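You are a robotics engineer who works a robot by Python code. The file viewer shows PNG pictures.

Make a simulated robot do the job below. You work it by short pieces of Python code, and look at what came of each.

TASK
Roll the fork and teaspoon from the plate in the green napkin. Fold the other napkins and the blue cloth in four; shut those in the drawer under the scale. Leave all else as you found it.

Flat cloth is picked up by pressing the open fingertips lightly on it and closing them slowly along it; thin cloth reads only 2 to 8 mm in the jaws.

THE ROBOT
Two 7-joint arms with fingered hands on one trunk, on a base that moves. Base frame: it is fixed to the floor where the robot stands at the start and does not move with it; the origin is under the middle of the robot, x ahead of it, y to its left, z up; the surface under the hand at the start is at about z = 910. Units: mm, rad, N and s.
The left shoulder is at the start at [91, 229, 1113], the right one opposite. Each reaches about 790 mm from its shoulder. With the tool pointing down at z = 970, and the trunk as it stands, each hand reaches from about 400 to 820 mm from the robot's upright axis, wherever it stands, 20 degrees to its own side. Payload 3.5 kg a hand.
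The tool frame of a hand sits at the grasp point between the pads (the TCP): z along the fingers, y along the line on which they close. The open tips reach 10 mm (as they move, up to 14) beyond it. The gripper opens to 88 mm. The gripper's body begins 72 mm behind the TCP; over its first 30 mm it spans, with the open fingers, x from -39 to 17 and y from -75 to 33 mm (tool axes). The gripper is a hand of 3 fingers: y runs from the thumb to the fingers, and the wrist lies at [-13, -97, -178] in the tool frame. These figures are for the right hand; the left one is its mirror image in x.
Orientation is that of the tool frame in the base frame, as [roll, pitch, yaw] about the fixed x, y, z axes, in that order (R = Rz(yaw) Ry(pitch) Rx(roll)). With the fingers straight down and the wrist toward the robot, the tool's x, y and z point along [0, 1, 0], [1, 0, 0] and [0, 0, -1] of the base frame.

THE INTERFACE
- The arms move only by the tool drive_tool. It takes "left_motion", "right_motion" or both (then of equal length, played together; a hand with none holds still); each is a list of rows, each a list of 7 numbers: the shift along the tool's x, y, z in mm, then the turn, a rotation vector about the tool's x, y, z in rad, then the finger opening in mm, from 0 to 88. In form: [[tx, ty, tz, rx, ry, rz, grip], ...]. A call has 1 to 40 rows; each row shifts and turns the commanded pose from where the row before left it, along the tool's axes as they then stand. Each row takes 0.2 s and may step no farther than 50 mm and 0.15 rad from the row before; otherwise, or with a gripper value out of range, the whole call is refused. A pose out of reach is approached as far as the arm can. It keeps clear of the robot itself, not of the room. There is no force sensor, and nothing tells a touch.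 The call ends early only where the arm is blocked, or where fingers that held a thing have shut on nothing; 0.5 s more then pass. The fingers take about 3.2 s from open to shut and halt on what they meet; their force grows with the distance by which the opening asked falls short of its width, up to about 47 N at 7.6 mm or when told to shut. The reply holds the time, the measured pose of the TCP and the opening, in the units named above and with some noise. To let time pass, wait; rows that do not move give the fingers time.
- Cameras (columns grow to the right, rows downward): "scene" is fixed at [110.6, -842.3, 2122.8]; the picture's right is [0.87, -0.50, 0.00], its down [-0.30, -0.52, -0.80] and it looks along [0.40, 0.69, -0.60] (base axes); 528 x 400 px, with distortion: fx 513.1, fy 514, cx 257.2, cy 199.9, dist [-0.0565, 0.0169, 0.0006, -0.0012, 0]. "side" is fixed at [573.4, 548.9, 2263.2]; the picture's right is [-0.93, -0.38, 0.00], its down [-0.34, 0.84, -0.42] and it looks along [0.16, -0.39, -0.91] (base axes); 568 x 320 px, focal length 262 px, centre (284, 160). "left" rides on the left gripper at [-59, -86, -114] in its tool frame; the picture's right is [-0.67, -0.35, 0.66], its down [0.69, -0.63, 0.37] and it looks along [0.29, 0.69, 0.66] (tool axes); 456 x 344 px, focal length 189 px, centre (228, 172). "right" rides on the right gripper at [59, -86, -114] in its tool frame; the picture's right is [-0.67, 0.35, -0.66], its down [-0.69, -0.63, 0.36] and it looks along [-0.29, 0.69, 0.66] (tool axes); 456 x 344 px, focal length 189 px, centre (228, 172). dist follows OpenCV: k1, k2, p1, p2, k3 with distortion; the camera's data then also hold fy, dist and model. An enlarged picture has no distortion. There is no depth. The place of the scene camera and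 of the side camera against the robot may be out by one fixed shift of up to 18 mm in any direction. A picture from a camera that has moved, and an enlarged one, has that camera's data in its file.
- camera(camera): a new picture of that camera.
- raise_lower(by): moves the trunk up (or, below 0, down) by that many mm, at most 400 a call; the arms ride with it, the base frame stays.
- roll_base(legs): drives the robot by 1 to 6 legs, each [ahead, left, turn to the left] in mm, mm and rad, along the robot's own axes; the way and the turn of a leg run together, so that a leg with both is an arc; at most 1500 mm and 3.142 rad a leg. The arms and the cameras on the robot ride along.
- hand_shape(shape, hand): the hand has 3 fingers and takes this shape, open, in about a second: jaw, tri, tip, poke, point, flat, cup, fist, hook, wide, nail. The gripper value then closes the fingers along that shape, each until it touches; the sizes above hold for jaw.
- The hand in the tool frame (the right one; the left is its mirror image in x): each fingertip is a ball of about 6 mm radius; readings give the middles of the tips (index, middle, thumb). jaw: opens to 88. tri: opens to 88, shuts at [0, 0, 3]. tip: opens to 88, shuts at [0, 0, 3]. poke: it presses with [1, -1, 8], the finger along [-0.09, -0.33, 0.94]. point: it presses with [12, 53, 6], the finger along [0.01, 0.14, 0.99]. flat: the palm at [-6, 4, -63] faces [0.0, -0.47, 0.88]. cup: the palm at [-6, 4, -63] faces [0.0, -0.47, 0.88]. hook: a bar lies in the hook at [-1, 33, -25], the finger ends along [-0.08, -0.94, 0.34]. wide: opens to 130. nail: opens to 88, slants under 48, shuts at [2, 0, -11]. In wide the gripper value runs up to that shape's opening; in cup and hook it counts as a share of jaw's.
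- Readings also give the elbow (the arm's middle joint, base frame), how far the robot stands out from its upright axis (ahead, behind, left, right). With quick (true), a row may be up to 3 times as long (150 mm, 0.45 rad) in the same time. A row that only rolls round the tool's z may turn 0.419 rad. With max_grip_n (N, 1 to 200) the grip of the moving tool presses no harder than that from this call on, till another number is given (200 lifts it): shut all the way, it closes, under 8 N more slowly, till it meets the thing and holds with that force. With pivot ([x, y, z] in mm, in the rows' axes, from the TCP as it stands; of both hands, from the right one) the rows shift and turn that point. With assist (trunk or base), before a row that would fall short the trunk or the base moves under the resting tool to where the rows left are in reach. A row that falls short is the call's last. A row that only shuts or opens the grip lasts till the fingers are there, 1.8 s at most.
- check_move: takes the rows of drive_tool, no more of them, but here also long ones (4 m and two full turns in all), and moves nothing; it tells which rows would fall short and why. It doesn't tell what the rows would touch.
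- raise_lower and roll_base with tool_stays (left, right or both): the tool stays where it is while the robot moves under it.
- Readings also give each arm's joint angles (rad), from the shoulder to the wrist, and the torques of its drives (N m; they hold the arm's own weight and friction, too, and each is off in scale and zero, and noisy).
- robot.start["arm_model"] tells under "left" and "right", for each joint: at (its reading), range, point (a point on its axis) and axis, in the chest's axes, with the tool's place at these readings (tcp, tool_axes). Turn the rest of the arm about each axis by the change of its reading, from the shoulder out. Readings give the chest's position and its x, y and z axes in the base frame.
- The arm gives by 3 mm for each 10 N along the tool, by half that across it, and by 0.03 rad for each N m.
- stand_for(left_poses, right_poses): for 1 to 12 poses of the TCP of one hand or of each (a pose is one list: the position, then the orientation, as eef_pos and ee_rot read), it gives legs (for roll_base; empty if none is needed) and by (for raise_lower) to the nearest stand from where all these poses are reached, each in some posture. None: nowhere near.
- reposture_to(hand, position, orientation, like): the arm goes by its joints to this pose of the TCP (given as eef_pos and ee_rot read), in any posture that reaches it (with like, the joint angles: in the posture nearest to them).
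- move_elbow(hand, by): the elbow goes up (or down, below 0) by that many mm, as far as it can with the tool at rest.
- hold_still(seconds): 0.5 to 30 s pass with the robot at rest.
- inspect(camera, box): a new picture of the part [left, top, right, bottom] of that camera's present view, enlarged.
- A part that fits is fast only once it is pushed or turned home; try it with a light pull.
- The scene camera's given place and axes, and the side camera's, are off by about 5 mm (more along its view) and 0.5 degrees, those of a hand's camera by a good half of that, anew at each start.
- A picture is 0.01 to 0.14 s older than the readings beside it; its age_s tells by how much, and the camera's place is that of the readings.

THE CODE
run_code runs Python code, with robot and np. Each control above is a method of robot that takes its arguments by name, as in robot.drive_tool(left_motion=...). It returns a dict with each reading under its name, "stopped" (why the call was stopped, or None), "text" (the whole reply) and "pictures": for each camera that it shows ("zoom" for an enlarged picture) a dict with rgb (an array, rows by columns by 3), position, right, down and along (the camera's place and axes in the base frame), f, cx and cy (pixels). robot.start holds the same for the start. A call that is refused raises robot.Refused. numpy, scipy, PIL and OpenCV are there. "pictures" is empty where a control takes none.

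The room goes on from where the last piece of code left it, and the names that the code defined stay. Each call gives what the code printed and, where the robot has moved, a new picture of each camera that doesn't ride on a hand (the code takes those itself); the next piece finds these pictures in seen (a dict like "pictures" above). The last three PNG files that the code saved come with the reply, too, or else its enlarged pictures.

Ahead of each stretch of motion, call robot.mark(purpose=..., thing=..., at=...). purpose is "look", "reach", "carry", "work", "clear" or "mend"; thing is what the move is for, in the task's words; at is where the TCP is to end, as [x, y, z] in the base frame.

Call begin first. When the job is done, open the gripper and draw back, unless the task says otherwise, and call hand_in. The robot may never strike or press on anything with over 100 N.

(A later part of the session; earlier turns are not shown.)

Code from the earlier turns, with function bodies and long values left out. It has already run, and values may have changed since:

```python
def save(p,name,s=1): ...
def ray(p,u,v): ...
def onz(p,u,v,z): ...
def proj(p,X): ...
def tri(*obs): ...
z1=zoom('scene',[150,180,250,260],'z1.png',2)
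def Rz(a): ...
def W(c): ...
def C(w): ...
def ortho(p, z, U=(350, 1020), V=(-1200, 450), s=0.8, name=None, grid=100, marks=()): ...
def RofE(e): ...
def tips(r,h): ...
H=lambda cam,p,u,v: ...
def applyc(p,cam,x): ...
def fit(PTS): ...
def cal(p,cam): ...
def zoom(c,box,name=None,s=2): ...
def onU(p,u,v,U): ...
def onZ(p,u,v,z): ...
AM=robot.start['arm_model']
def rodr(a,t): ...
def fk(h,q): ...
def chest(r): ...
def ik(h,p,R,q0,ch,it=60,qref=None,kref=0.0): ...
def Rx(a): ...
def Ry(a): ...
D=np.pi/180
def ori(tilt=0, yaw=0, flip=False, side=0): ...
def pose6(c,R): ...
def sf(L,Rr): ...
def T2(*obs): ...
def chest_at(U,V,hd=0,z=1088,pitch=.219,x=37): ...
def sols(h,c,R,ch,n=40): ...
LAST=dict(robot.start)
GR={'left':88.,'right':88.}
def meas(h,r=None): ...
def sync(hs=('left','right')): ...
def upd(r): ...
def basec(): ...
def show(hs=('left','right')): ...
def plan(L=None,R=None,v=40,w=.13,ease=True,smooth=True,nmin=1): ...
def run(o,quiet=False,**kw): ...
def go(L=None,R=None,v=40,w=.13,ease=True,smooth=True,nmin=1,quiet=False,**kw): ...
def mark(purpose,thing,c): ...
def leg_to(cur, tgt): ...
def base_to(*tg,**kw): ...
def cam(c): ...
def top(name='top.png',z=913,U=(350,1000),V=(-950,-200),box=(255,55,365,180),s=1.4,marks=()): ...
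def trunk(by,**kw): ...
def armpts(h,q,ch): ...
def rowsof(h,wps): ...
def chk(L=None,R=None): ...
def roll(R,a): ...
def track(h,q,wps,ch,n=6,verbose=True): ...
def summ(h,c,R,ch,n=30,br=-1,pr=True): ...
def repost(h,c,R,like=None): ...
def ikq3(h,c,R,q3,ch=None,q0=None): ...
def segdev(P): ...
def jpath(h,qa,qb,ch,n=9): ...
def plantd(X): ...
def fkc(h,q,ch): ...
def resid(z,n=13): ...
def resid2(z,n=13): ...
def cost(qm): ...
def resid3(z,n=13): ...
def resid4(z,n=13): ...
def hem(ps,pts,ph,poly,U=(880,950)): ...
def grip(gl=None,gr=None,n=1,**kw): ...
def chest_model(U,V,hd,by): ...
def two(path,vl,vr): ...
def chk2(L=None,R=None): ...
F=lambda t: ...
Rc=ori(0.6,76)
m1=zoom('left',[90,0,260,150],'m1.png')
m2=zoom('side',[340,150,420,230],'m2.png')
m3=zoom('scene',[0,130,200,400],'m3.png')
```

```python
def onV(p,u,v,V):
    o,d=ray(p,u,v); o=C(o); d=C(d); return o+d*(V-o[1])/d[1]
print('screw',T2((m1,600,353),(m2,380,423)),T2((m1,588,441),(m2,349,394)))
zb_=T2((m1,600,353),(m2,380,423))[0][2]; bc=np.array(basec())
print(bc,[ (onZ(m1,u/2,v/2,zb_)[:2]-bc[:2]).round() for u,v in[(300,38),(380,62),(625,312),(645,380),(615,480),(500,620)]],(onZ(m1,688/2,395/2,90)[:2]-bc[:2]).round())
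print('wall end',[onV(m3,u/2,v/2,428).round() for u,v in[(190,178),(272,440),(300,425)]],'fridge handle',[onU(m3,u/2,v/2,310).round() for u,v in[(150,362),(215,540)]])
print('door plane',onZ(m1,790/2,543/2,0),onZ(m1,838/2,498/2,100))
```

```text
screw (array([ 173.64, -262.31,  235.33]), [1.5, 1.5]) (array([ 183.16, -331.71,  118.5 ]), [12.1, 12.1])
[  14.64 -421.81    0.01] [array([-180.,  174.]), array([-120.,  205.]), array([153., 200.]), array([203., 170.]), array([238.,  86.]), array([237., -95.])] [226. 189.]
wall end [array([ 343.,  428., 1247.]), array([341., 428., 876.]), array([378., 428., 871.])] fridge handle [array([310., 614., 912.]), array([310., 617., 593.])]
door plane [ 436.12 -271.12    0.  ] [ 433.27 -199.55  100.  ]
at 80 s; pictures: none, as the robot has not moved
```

```python
def ikbest(h,c,R,ch,q3s=(-.6,-1.2,-1.8),q0=None):
    lim=np.array(AM[h]['range']); out=[]
    for q3 in q3s:
        for q7 in(-1.,1.):
            q=np.array([1.2,.6,q3,1.3,1.2,-1.3,q7]) 
            q,ep,er,P=ik(h,W(c),R,q,ch,it=50)
            if ep<2 and er<.01 and q[5]<0: out.append((min((q-lim[:,0]).min(),(lim[:,1]-q).min()),q,C(P[3])))
    return max(out,key=lambda o:o[0]) if out else None
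PK={'fork':((790,261,925),ori(0,90)),'spoon':((795,309,922),ori(0,90)),'place':((470,-426,930),ori(0,0))}
for by in(0,100):
  for hd in(30,45,60):
    for Vb in(-50,30,110):
        ch_=chest_model(95,Vb,hd*D,by); o=[]
        for k,(c,R) in PK.items():
            b_=ikbest('right',c,R,ch_,q3s=(-.8,-1.6)); o.append('%s %s'%(k,'--' if b_ is None else '%.2f q4 %.2f %s'%(b_[0],b_[1][3],b_[2].round())))
        print(by,hd,Vb,' | '.join(o))
```

```text
0 30 -50 fork -- | spoon -- | place --
0 30 30 fork 0.41 q4 0.45 [ 574.   -9. 1095.] | spoon -- | place 0.07 q4 2.23 [  96. -396. 1044.]
0 30 110 fork 0.89 q4 0.92 [ 589.  -16. 1035.] | spoon 0.61 q4 0.64 [ 583.   37. 1061.] | place 0.02 q4 1.91 [ 111. -329. 1067.]
0 45 -50 fork 0.69 q4 0.72 [ 609.  -43. 1058.] | spoon -- | place 0.02 q4 2.39 [ 102. -394. 1023.]
0 45 30 fork 0.93 q4 1.10 [ 623.  -46. 1026.] | spoon 0.83 q4 0.87 [ 619.    2. 1049.] | place 0.02 q4 2.08 [ 119. -330. 1030.]
0 45 110 fork 0.78 q4 1.30 [ 620.  -45. 1029.] | spoon 0.88 q4 1.16 [ 624.    5. 1025.] | place 0.02 q4 1.73 [ 148. -273. 1042.]
0 60 -50 fork 0.91 q4 1.15 [ 643.  -64. 1033.] | spoon 0.89 q4 0.93 [ 637.  -14. 1050.] | place 0.02 q4 2.19 [ 127. -329. 1008.]
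0 60 30 fork 0.74 q4 1.36 [ 642.  -68. 1052.] | spoon 0.84 q4 1.22 [ 645.  -16. 1036.] | place 0.02 q4 1.85 [ 155. -276. 1017.]
0 60 110 fork 0.48 q4 1.46 [ 621.  -59. 1104.] | spoon 0.66 q4 1.39 [ 636.  -16. 1064.] | place 0.15 q4 1.42 [ 522. -194. 1084.]
100 30 -50 fork -- | spoon -- | place 0.05 q4 2.47 [ 308. -460. 1387.]
100 30 30 fork -- | spoon -- | place 0.02 q4 2.19 [  87. -423. 1132.]
100 30 110 fork -- | spoon -- | place 0.02 q4 1.89 [ 101. -353. 1141.]
100 45 -50 fork -- | spoon -- | place 0.04 q4 2.36 [ 373. -400. 1393.]
100 45 30 fork 0.64 q4 0.67 [ 583.  -21. 1118.] | spoon -- | place --
100 45 110 fork 0.95 q4 1.00 [ 586.  -24. 1091.] | spoon 0.75 q4 0.78 [ 589.   27. 1112.] | place 0.02 q4 1.74 [ 484. -246. 1289.]
100 60 -50 fork 0.78 q4 0.81 [ 611.  -49. 1116.] | spoon 0.16 q4 0.20 [ 574.   50. 1150.] | place 0.02 q4 2.21 [ 567. -299. 1267.]
100 60 30 fork 0.93 q4 1.12 [ 616.  -54. 1100.] | spoon 0.88 q4 0.92 [ 617.   -2. 1114.] | place 0.02 q4 1.90 [ 562. -244. 1204.]
100 60 110 fork 0.75 q4 1.29 [ 611.  -49. 1122.] | spoon 0.86 q4 1.17 [ 615.   -1. 1106.] | place 0.08 q4 1.53 [ 527. -202. 1159.]
at 80 s; pictures: none, as the robot has not moved
```

```python
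SA=(95,10,58*D); SP=(0,-150,20*D)
def rel(c,b):  # counter point -> robot frame
    return Rz(-b[2])@(np.array(c,float)-[b[0],b[1],0])
def unrel(r,b): return Rz(b[2])@np.array(r,float)+[b[0],b[1],0]
cF=unrel(rel((775,255,1065),SA),SP); print(cF)
Rr=[((641,-433,960),ori(0,74),40),(cF,ori(0,52),30)]
if chk2(R=Rr):
    mark('reach','fork',(790,261,925))
    go(R=Rr,v=35)
    base_to((5,-350,15*D),SP,tool_stays='right')
```

```text
[ 686.68 -375.59 1065.  ]
right hand would fall short: row 2 (row 2: the arm is stretched; short by 7.0 mm and 0.017 rad; the last pose is in reach with the trunk moved by -50.0 mm; with assist the robot looks for a place from which the rows are in reach)
right fingertips at the last pose, as now bent (base frame): [[787.0, -55.0, 1062.0], [800.0, -59.0, 1061.0], [763.0, -151.0, 1063.0]]
at 82 s; pictures: scene, side
```

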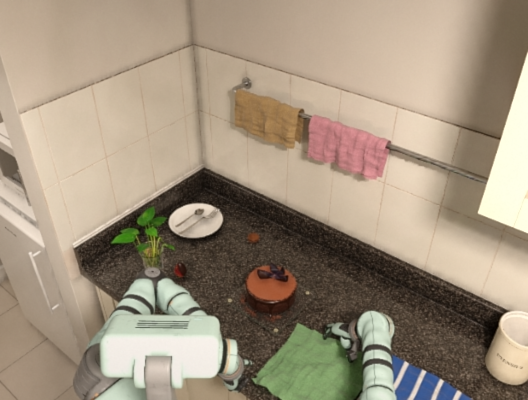

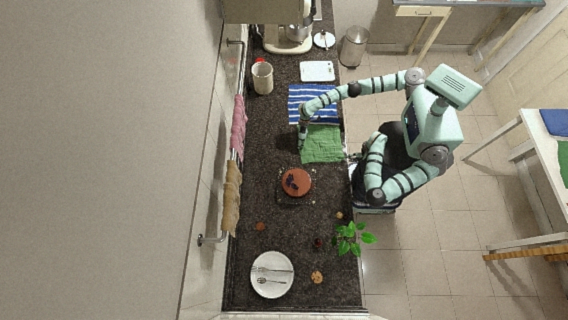

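```python
cF=np.array([662,-378,1065.]); print(unrel(rel(cF,SP),SA))
Rr=[((641,-433,960),ori(0,74),40),(cF,ori(0,52),30)]
if chk2(R=Rr):
    mark('reach','fork',(790,261,925))
    go(R=Rr,v=35)
    base_to((5,-350,15*D),SP,tool_stays='right')
    print(LAST['stands out'])
```

```text
[ 757.03  237.9  1065.  ]
t 86.4 stopped None base [  14.63 -421.81    0.01] chest [  19.66 -418.49 1191.8 ] pitch 0.097
  right [ 663.59 -378.14 1064.8 ] off [ 1.59 -0.14 -0.2 ] ang 0.008 g 28.7 q [ 1.62  0.34 -0.99  0.77  1.83 -1.29  0.15] elb [ 379. -631. 1204.]
t 93.5 stopped None base [   3.86 -143.71    0.35] chest [   4.29 -147.31 1191.7 ] pitch 0.097
  left [319.94  86.49 974.1 ] off [0. 0. 0.] ang 0.000 g 29.3 q [ 1.31  0.86 -1.28  2.43  1.7  -2.04 -0.66] elb [ 172.  323. 1158.]
  right [ 662.72 -379.84 1063.9 ] off [0. 0. 0.] ang 0.000 g 28.7 q [ 0.97  1.48 -0.7   1.38  2.23 -1.3  -0.12] elb [ 344. -569. 1210.]
[590.0, 250.0, 440.0, 580.0]
at 94 s; pictures: scene, side
```

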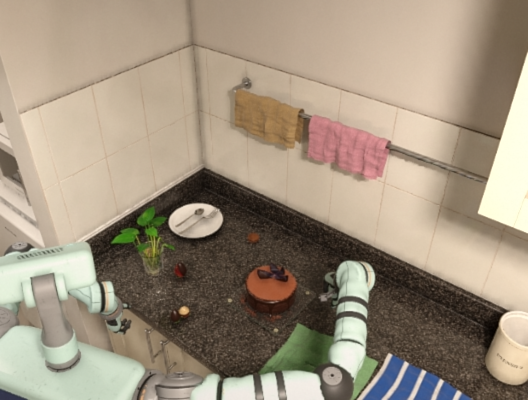

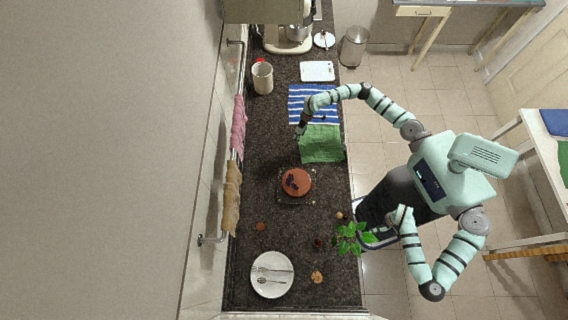

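```python
mark('reach','fork',(790,261,925))
base_to(SA)
r=upd(robot.hand_shape(shape='nail',hand='right')); print(r['right_fingertips'],r['right_grip_width'],r['right_shape']); show(['right']); GR['right']=r['right_grip_width']
n1=zoom('right',[120,90,330,290],'n1.png')
n2=zoom('side',[240,245,310,305],'n2.png')
```

```text
t 96.2 stopped None base [96.08  7.65  1.  ] chest [  96.11    6.88 1191.7 ] pitch 0.097
  left [203.22 384.75 973.6 ] off [0. 0. 0.] ang 0.000 g 29.3 q [ 1.31  0.86 -1.28  2.43  1.7  -2.04 -0.66] elb [ -59.  480. 1158.]
  right [ 759.4   224.75 1064.  ] off [0. 0. 0.] ang 0.000 g 29.0 q [ 0.97  1.48 -0.7   1.38  2.23 -1.3  -0.12] elb [ 623. -121. 1210.]
[[0.5, 47.8, 1.8], [-7.1, -3.3, -35.7], [0.1, -49.3, 1.3]] 81.8 nail
t 97.0 stopped None base [96.08  7.65  1.  ] chest [  95.96    5.66 1191.7 ] pitch 0.096
  right [ 759.32  223.17 1064.3 ] off [-0.07 -1.58  0.3 ] ang 0.003 g 81.8 q [ 0.97  1.48 -0.7   1.38  2.23 -1.3  -0.12] elb [ 623. -121. 1210.]
at 98 s; pictures: scene, side, n1.png, n2.png
```

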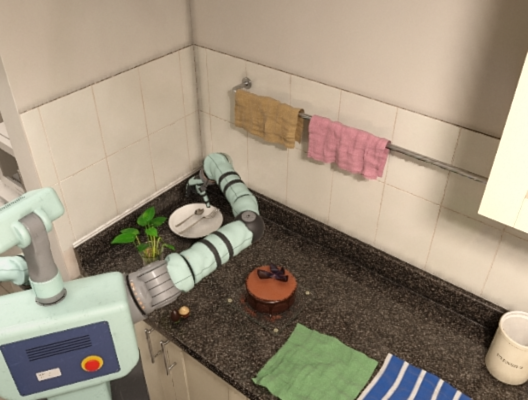

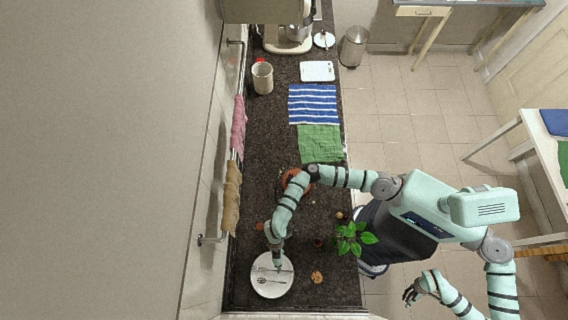

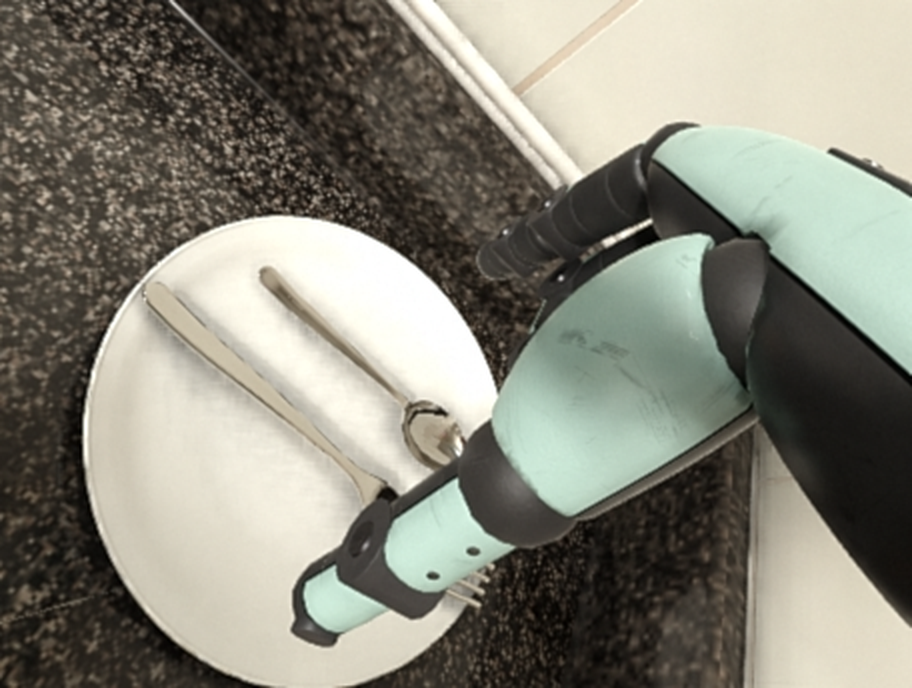

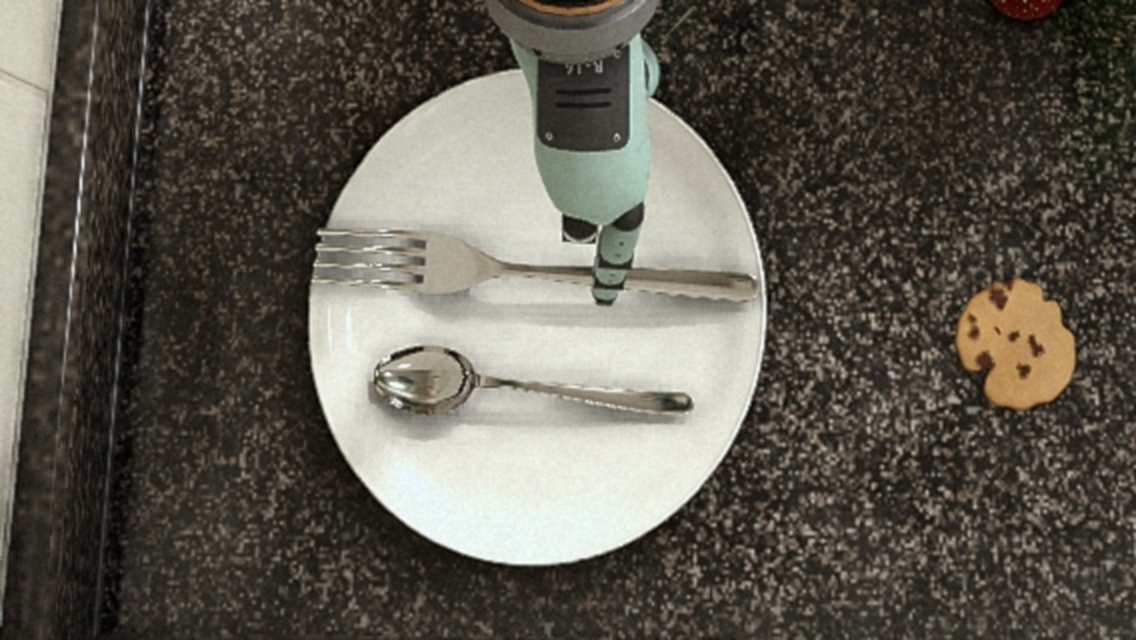

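```python
Z1=cal(z1,'scene')
print('fork end',T2((n1,150,289),(n2,757,287),(Z1,314,537)))
print('spoon end',T2((n1,264,270),(n2,692,403),(Z1,283,462)))
print('spoon neck',T2((n1,408,402),(n2,478,381),(Z1,474,338)))
def curve(pa,ptsa,pb,poly,z=(912,950)):
    poly=np.array(poly,float)/pb.get('s',2); out=[]
    dense=np.vstack([np.linspace(poly[i],poly[i+1],60) for i in range(len(poly)-1)])
    for u,v in ptsa:
        X=np.array([onZ(pa,u/pa.get('s',2),v/pa.get('s',2),a) for a in np.arange(z[0],z[1],.2)]); uv=proj(pb,W(X))
        d=np.linalg.norm(uv[:,None]-dense[None],axis=2).min(1); i=d.argmin(); out.append(X[i]); print('  ',X[i].round(1),'%.1f'%d[i])
    return np.array(out)
print('fork'); curve(n2,[(740,286),(680,281),(640,278),(570,273),(530,270),(505,268)],n1,[(150,289),(200,336),(250,380),(300,422),(340,458),(370,487)])
print('spoon'); curve(n2,[(670,402),(620,397),(570,391),(530,386),(490,381)],n1,[(264,270),(300,308),(340,344),(380,378),(408,402)])
```

```text
fork end (array([695.87, 266.63, 930.86]), [0.4, 1.0, 0.6])
spoon end (array([723.56, 312.94, 923.57]), [0.7, 1.1, 0.5])
spoon neck (array([815.55, 306.46, 928.56]), [2.3, 2.0, 0.9])
fork
   [704.2 265.9 931.8] 0.2
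   [730.4 264.2 932. ] 0.2
   [747.9 263.3 932.6] 0.1
   [778.4 261.8 934.8] 0.2
   [795.9 260.9 934.8] 0.2
   [806.9 260.2 934.4] 0.1
spoon
   [734.1 312.2 923.6] 0.1
   [755.7 310.6 924.2] 0.2
   [777.3 308.5 927.4] 0.1
   [794.5 306.8 930.6] 0.1
   [811.7 305.1 933.6] 0.1
at 98 s; pictures: none, as the robot has not moved
```

```python
Rf=ori(0,87)
Rr=[((785,256,1000),Rf,20),((792,261,955),Rf,20)]
if chk2(R=Rr+[((792,261,915),Rf)]):
    go(R=Rr,v=12); print(LAST['right_fingertips'],C(tips(LAST,'right')))
    n1=zoom('right',[160,120,300,260],'n1.png')
    n3=zoom('scene',[165,175,235,240],'n3.png')
```

```text
t 103.8 stopped None base [96.08  7.65  1.  ] chest [  96.1     6.03 1191.7 ] pitch 0.097
  right [791.34 261.74 955.6 ] off [-0.66  0.74  0.6 ] ang 0.004 g 20.3 q [ 0.92  1.21 -0.73  1.09  2.06 -1.16 -0.29] elb [ 622.  -67. 1148.]
[[2.0, 16.2, -10.7], [-7.4, -2.2, -40.3], [1.4, -16.6, -12.2]] [[790.21 277.98 966.36]
 [798.61 259.   995.89]
 [789.06 245.19 967.74]]
at 104 s; pictures: scene, side, n1.png, n3.png
```

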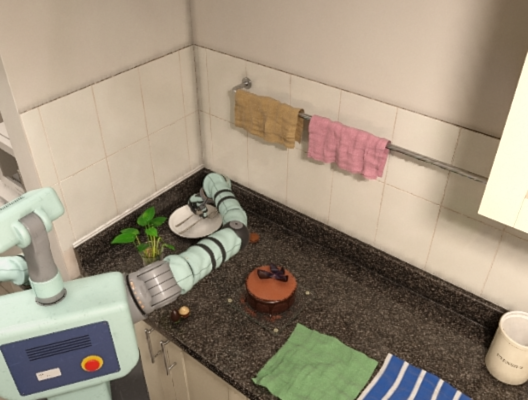

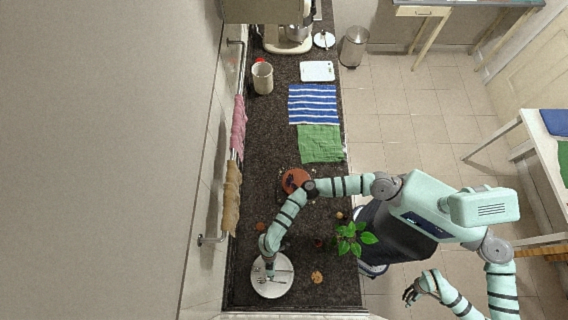

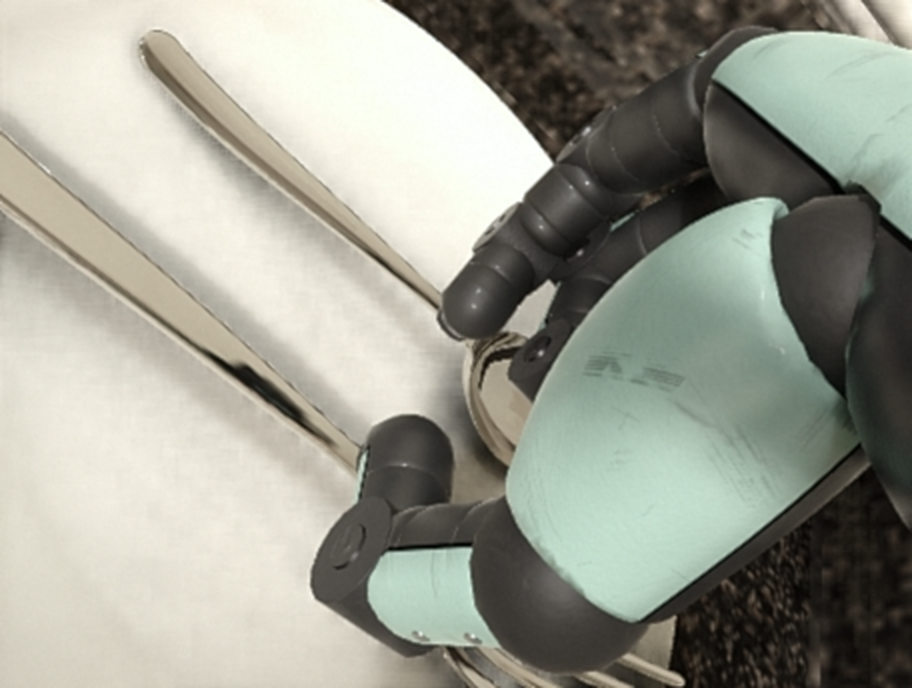

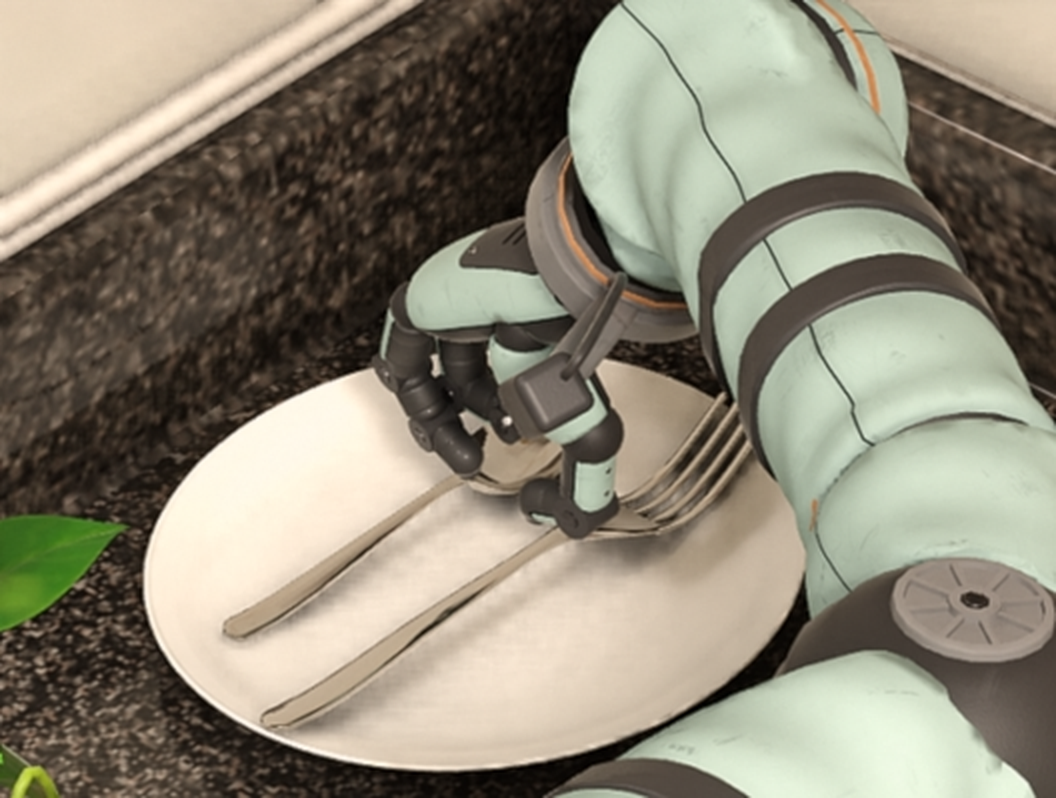

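```python
go(R=[((793.5,260.5,922.5),Rf)],v=10,quiet=True); show(['right']); print(C(tips(LAST,'right')))
n0=zoom('right',[160,120,300,260],'n0.png')
grip(None,0,n=2,max_grip_n=8); print(LAST['right_fingertips'])
mark('carry','fork',(485,-426,925))
go(R=[((793.5,260.5,950),Rf)],v=8,ease=False)
n1=zoom('right',[100,80,340,300],'n1.png')
n3=zoom('scene',[165,175,235,240],'n3.png')
```

```text
t 105.1 stopped None base [96.08  7.65  1.  ] chest [  96.07    5.94 1191.7 ] pitch 0.097
  right [793.37 261.17 923.2 ] off [-0.13  0.67  0.7 ] ang 0.004 g 20.3 q [ 0.89  1.16 -0.72  1.04  2.04 -1.11 -0.36] elb [ 619.  -62. 1131.]
[[792.24 277.41 933.96]
 [800.64 258.43 963.49]
 [791.09 244.62 935.34]]
t 106.9 stopped None base [96.08  7.65  1.  ] chest [  95.85    5.92 1191.8 ] pitch 0.097
  right [793.19 261.24 924.2 ] off [-0.31  0.74  1.7 ] ang 0.006 g 2.9 q [ 0.89  1.16 -0.72  1.04  2.04 -1.11 -0.36] elb [ 619.  -62. 1131.]
[[4.1, 5.3, -10.4], [-6.4, -2.8, -44.0], [2.5, -9.9, -12.4]]
t 108.1 stopped None base [96.08  7.65  1.  ] chest [  96.1     6.03 1191.7 ] pitch 0.097
  right [792.39 261.12 951.5 ] off [-1.11  0.62  1.5 ] ang 0.006 g 0.9 q [ 0.92  1.2  -0.72  1.08  2.06 -1.16 -0.3 ] elb [ 622.  -67. 1144.]
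at 108 s; pictures: scene, side, n0.png, n1.png, n3.png
```

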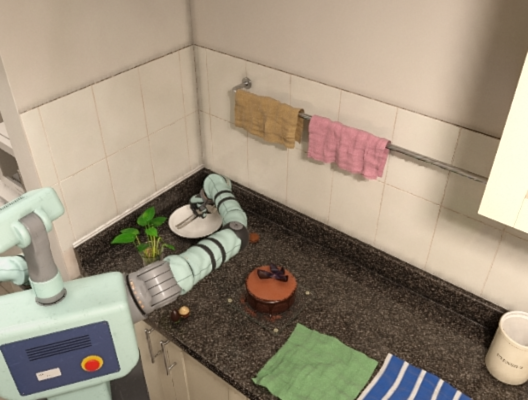

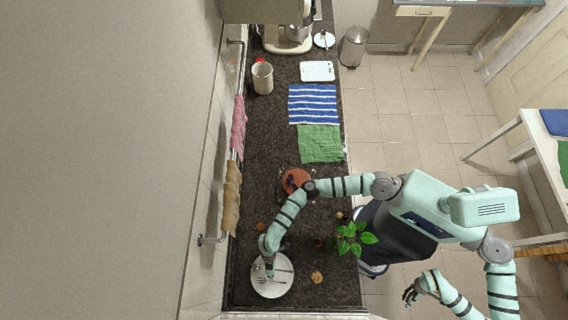

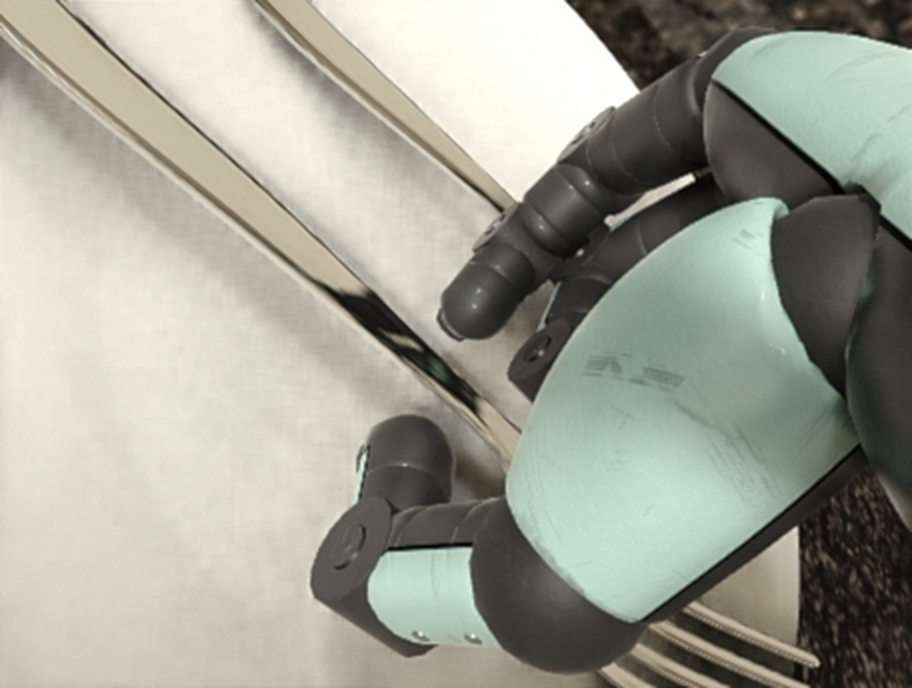

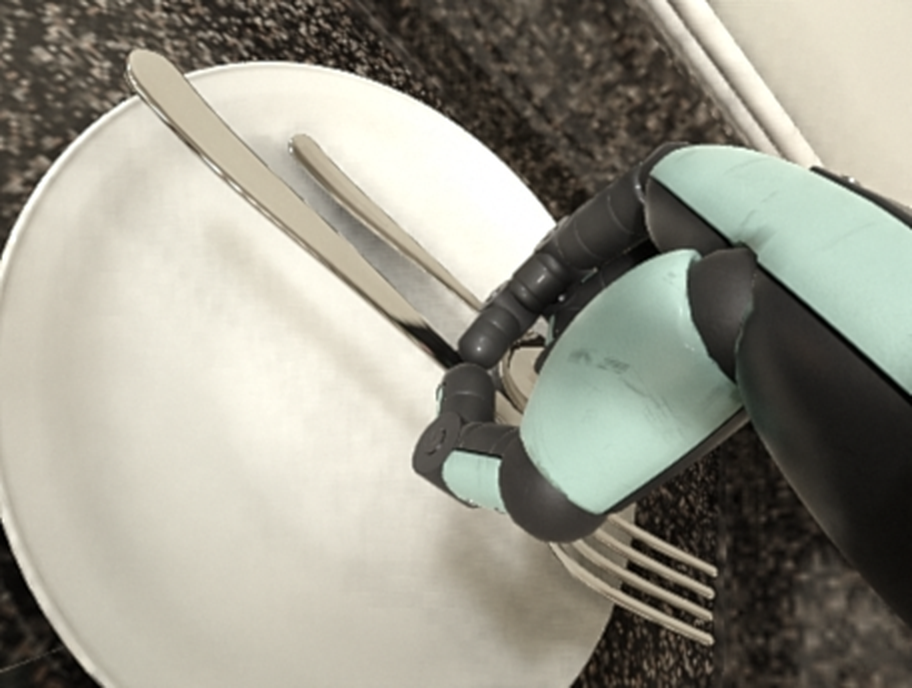

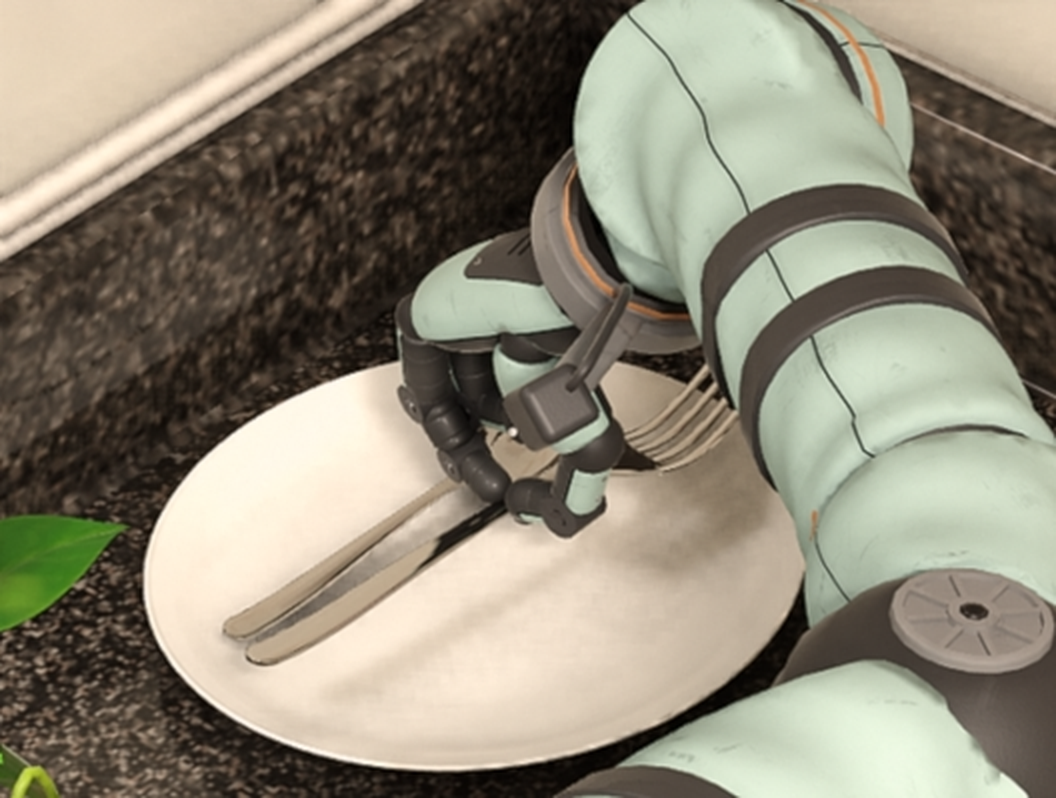

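```python
go(R=[((790,258,985),Rf),((765,235,1060),Rf)],v=22)
base_to(SP)
Rpl=ori(0,3.5)
Rr=[((560,-415,1000),ori(0,18)),((487,-427,945),Rpl)]
if chk2(R=Rr+[((487,-427,914),Rpl)]):
    go(R=Rr,v=24,w=.09)
    n1=zoom('right',[60,40,400,330],'n1.png')
    pt=top(U=(330,760),V=(-620,-220),box=(290,105,365,175),s=2.2,z=935)
    k3=zoom('scene',[220,290,400,400],'k3.png')
```

```text
t 110.0 stopped None base [96.08  7.65  1.  ] chest [  96.16    5.9  1191.  ] pitch 0.097
  right [ 764.63  235.28 1060.5 ] off [-0.37  0.28  0.5 ] ang 0.006 g 0.6 q [ 1.    1.45 -0.72  1.35  2.18 -1.28 -0.07] elb [ 625. -111. 1206.]
t 112.7 stopped None base [  -1.42 -151.      0.35] chest [  -0.62 -154.2  1191.  ] pitch 0.097
  left [314.39  80.17 974.2 ] off [0. 0. 0.] ang 0.000 g 29.3 q [ 1.31  0.86 -1.28  2.43  1.7  -2.04 -0.66] elb [ 166.  317. 1158.]
  right [ 669.13 -378.78 1060.6 ] off [0. 0. 0.] ang 0.000 g 0.6 q [ 1.    1.45 -0.73  1.35  2.18 -1.28 -0.06] elb [ 348. -568. 1206.]
t 115.4 stopped None base [  -1.38 -150.91    0.35] chest [  -1.27 -153.95 1190.9 ] pitch 0.097
  right [ 486.98 -426.76  945.3 ] off [-0.02  0.24  0.3 ] ang 0.004 g 0.6 q [ 0.5   1.99 -0.93  2.33  0.9  -0.81  1.74] elb [ 238. -621. 1296.]
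at 115 s; pictures: scene, side, n1.png, top.png, k3.png
```

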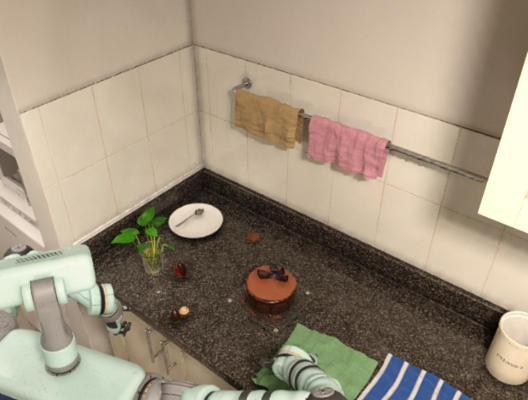

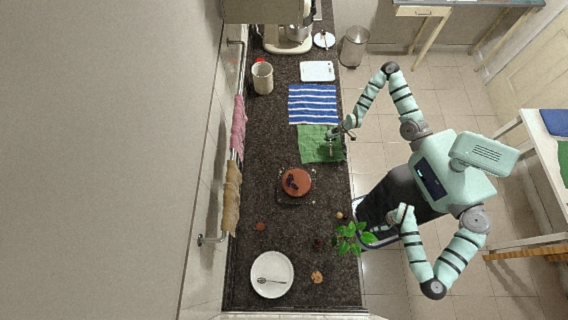

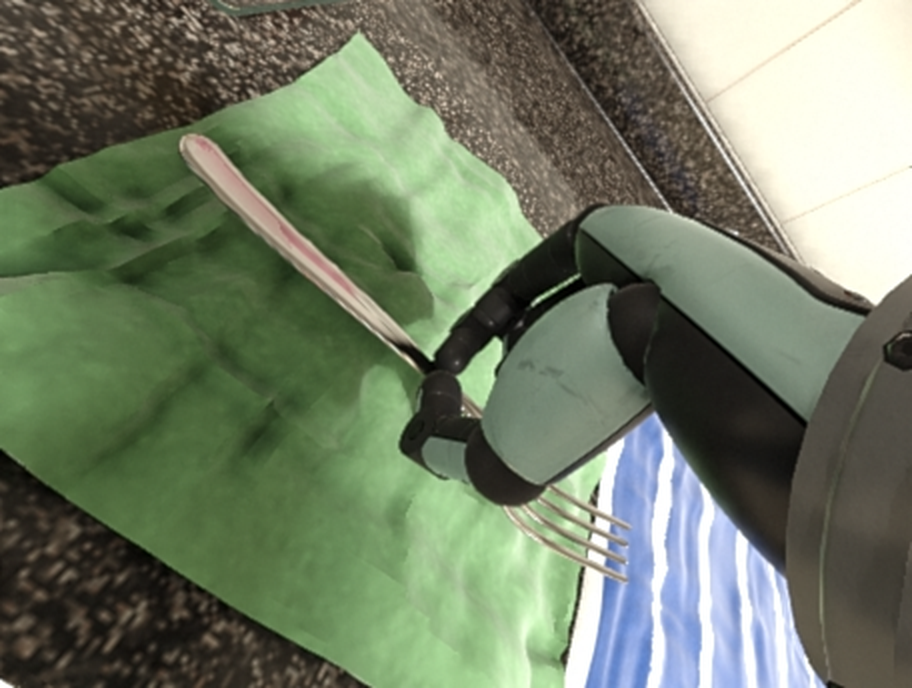

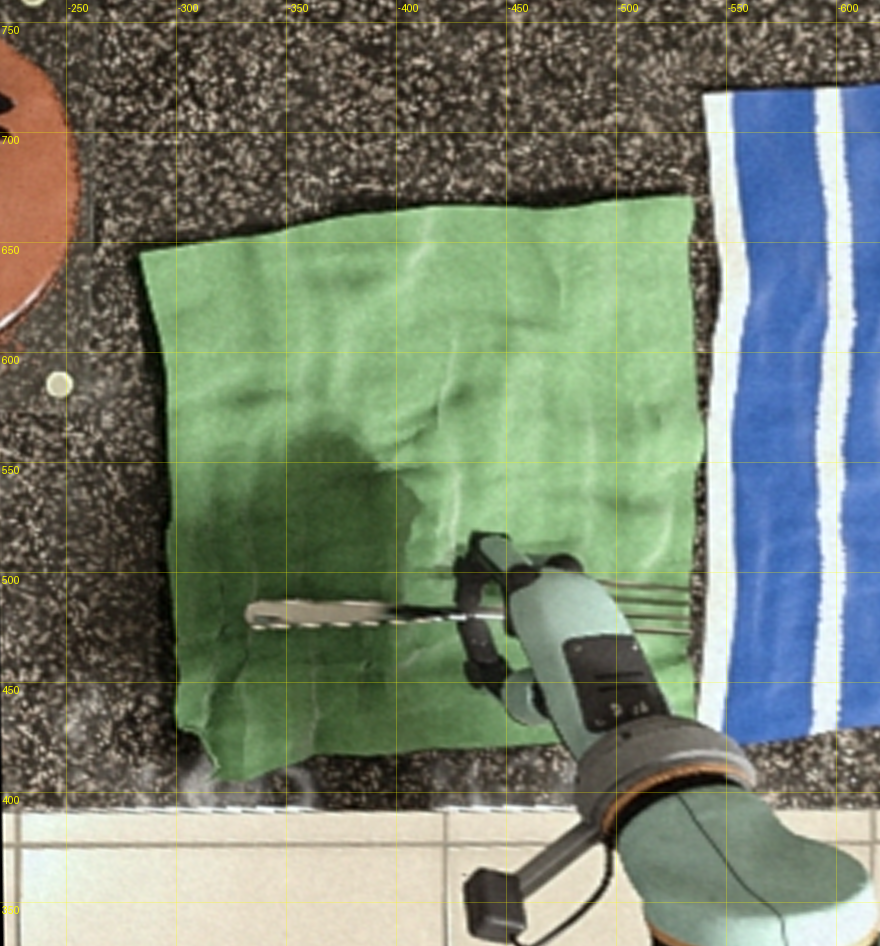

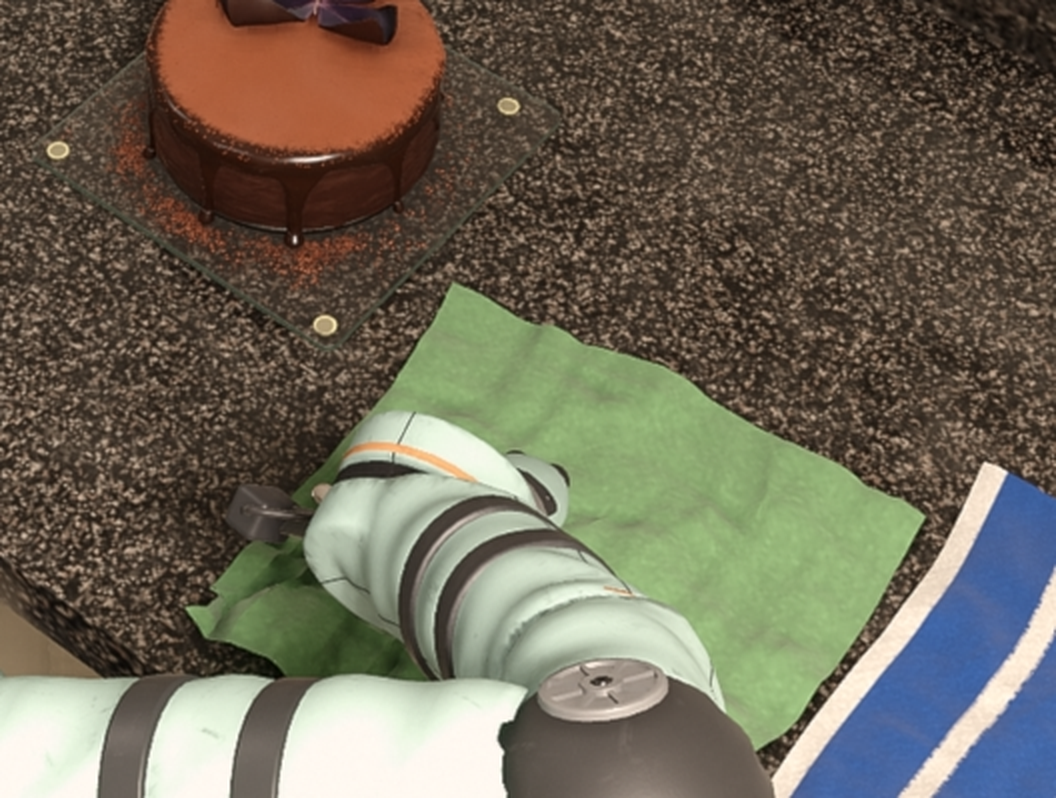

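```python
go(R=[((487,-427,914.5),Rpl)],v=9)
mark('clear','fork',(487,-427,960))
grip(None,20)
go(R=[((489,-427,945),Rpl,20)],v=15,ease=False)
n1=zoom('right',[60,40,400,330],'n1.png')
cS=unrel(rel((770,270,1055),(96.08,7.65,1.0)),basec()); print(cS)
Rr=[((560,-410,1015),ori(0,20),20),(cS,ori(0,50),20)]
if chk2(R=Rr):
    mark('reach','teaspoon',(800,306,918))
    go(R=Rr,v=38)
    pt=top(U=(330,760),V=(-620,-220),box=(290,105,365,175),s=2.2,z=918)
```

```text
t 116.6 stopped None base [  -1.38 -150.91    0.35] chest [  -1.08 -154.02 1190.9 ] pitch 0.097
  right [ 487.05 -427.11  914.8 ] off [ 0.05 -0.11  0.3 ] ang 0.004 g 0.6 q [ 0.46  1.9  -0.96  2.3   0.79 -0.83  1.8 ] elb [ 250. -625. 1271.]
t 118.0 stopped None base [  -1.38 -150.91    0.35] chest [  -1.27 -153.95 1190.9 ] pitch 0.097
  right [ 487.   -426.98  915.3 ] off [-0.    0.02  0.8 ] ang 0.004 g 20.3 q [ 0.46  1.9  -0.96  2.3   0.79 -0.84  1.8 ] elb [ 250. -625. 1272.]
t 119.1 stopped None base [  -1.38 -150.91    0.35] chest [  -1.33 -153.82 1190.9 ] pitch 0.097
  right [ 488.99 -426.25  945.4 ] off [-0.01  0.75  0.4 ] ang 0.004 g 20.3 q [ 0.5   1.98 -0.92  2.33  0.92 -0.82  1.74] elb [ 239. -622. 1295.]
[ 693.29 -351.99 1055.  ]
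t 121.5 stopped None base [  -1.38 -150.91    0.35] chest [  -0.44 -153.74 1191.  ] pitch 0.097
  right [ 692.92 -351.83 1055.1 ] off [-0.37  0.15  0.1 ] ang 0.003 g 20.3 q [ 1.07  1.31 -0.72  1.23  2.11 -1.35 -0.05] elb [ 373. -538. 1191.]
at 121 s; pictures: scene, side, n1.png, top.png
```

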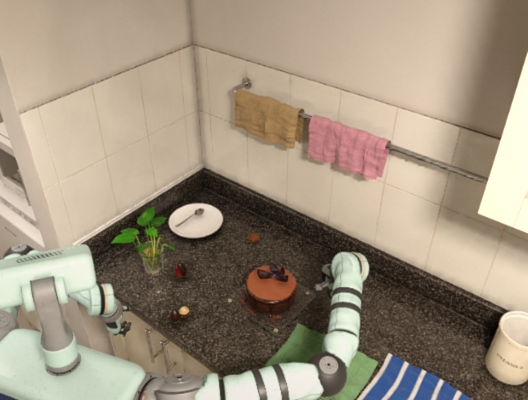

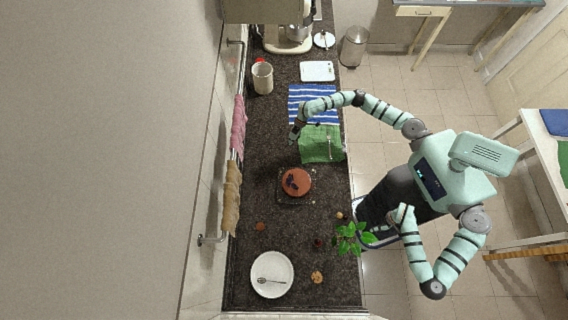

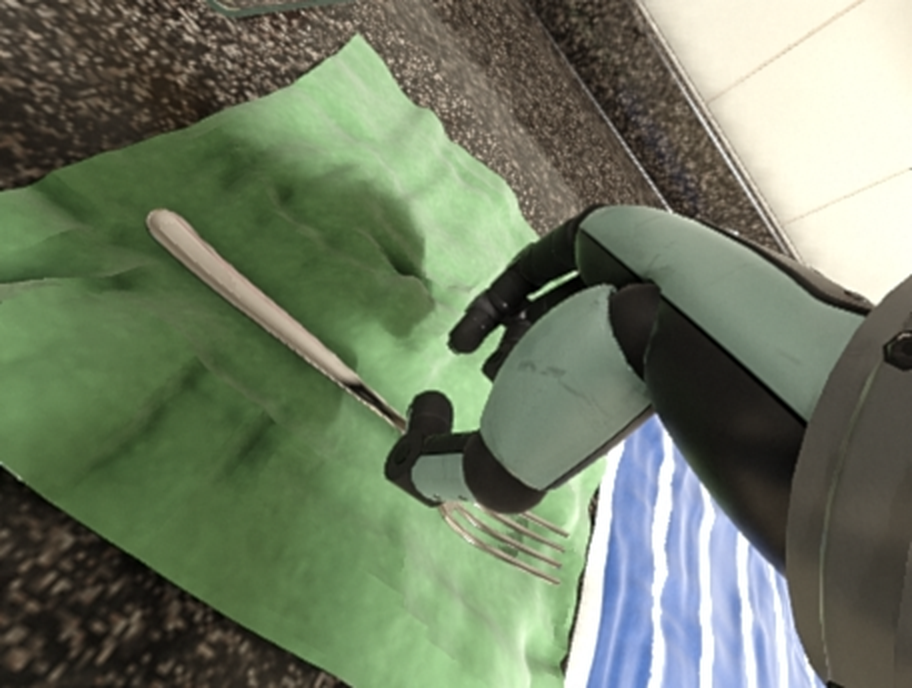

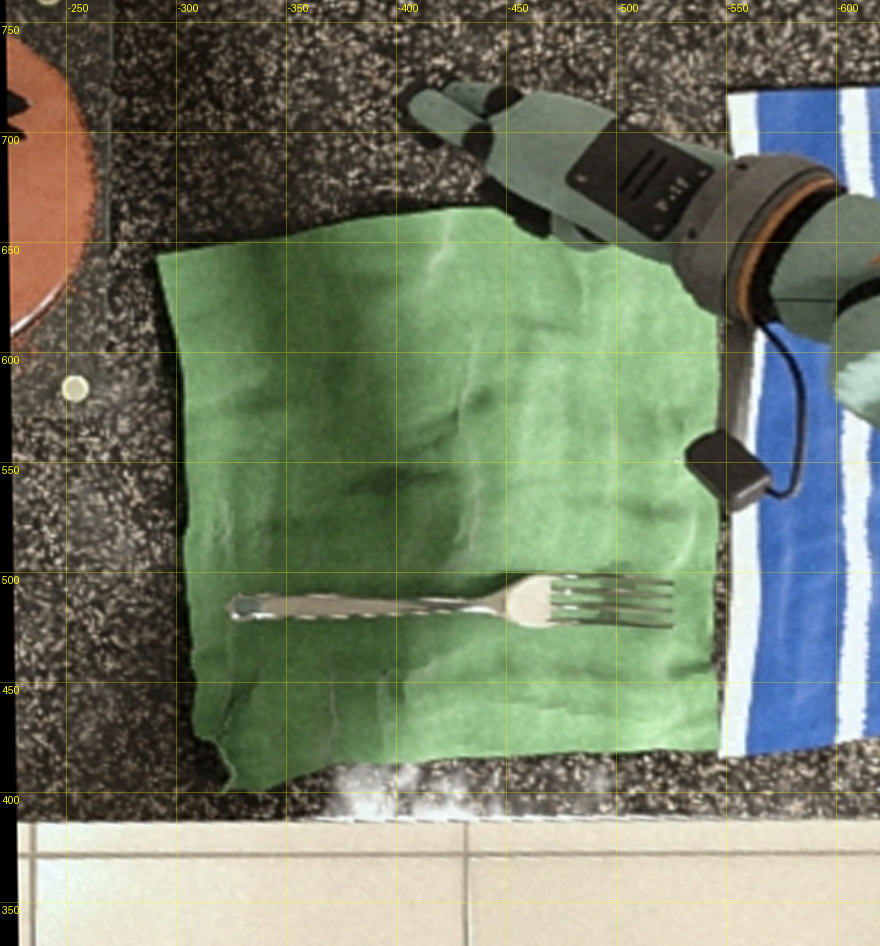

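```python
base_to(SA)
Rs_=ori(0,85.5)
n0=zoom('right',[120,90,330,290],'n0.png'); n2=zoom('side',[240,245,310,305],'n2.png')
Rr=[((797,302,990),Rs_,20),((803,306,945),Rs_,20)]
if chk2(R=Rr+[((803,306,912),Rs_)]):
    go(R=Rr,v=25); n1=zoom('right',[160,120,300,260],'n1.png')
```

```text
t 124.2 stopped None base [93.65 10.51  1.01] chest [  96.26    9.51 1190.9 ] pitch 0.098
  left [199.93 387.63 974.1 ] off [0. 0. 0.] ang 0.000 g 29.3 q [ 1.31  0.86 -1.28  2.43  1.7  -2.04 -0.65] elb [ -62.  482. 1158.]
  right [ 764.85  280.31 1055.3 ] off [0. 0. 0.] ang 0.000 g 20.3 q [ 1.07  1.31 -0.72  1.23  2.11 -1.35 -0.05] elb [ 628.  -64. 1191.]
t 125.9 stopped None base [93.62 10.42  1.01] chest [  96.29    9.28 1191.  ] pitch 0.098
  right [802.62 305.73 944.7 ] off [-0.38 -0.27 -0.3 ] ang 0.005 g 20.3 q [ 1.02  1.05 -0.71  0.85  1.99 -1.2  -0.33] elb [ 616.  -10. 1135.]
at 126 s; pictures: scene, side, n0.png, n2.png, n1.png
```

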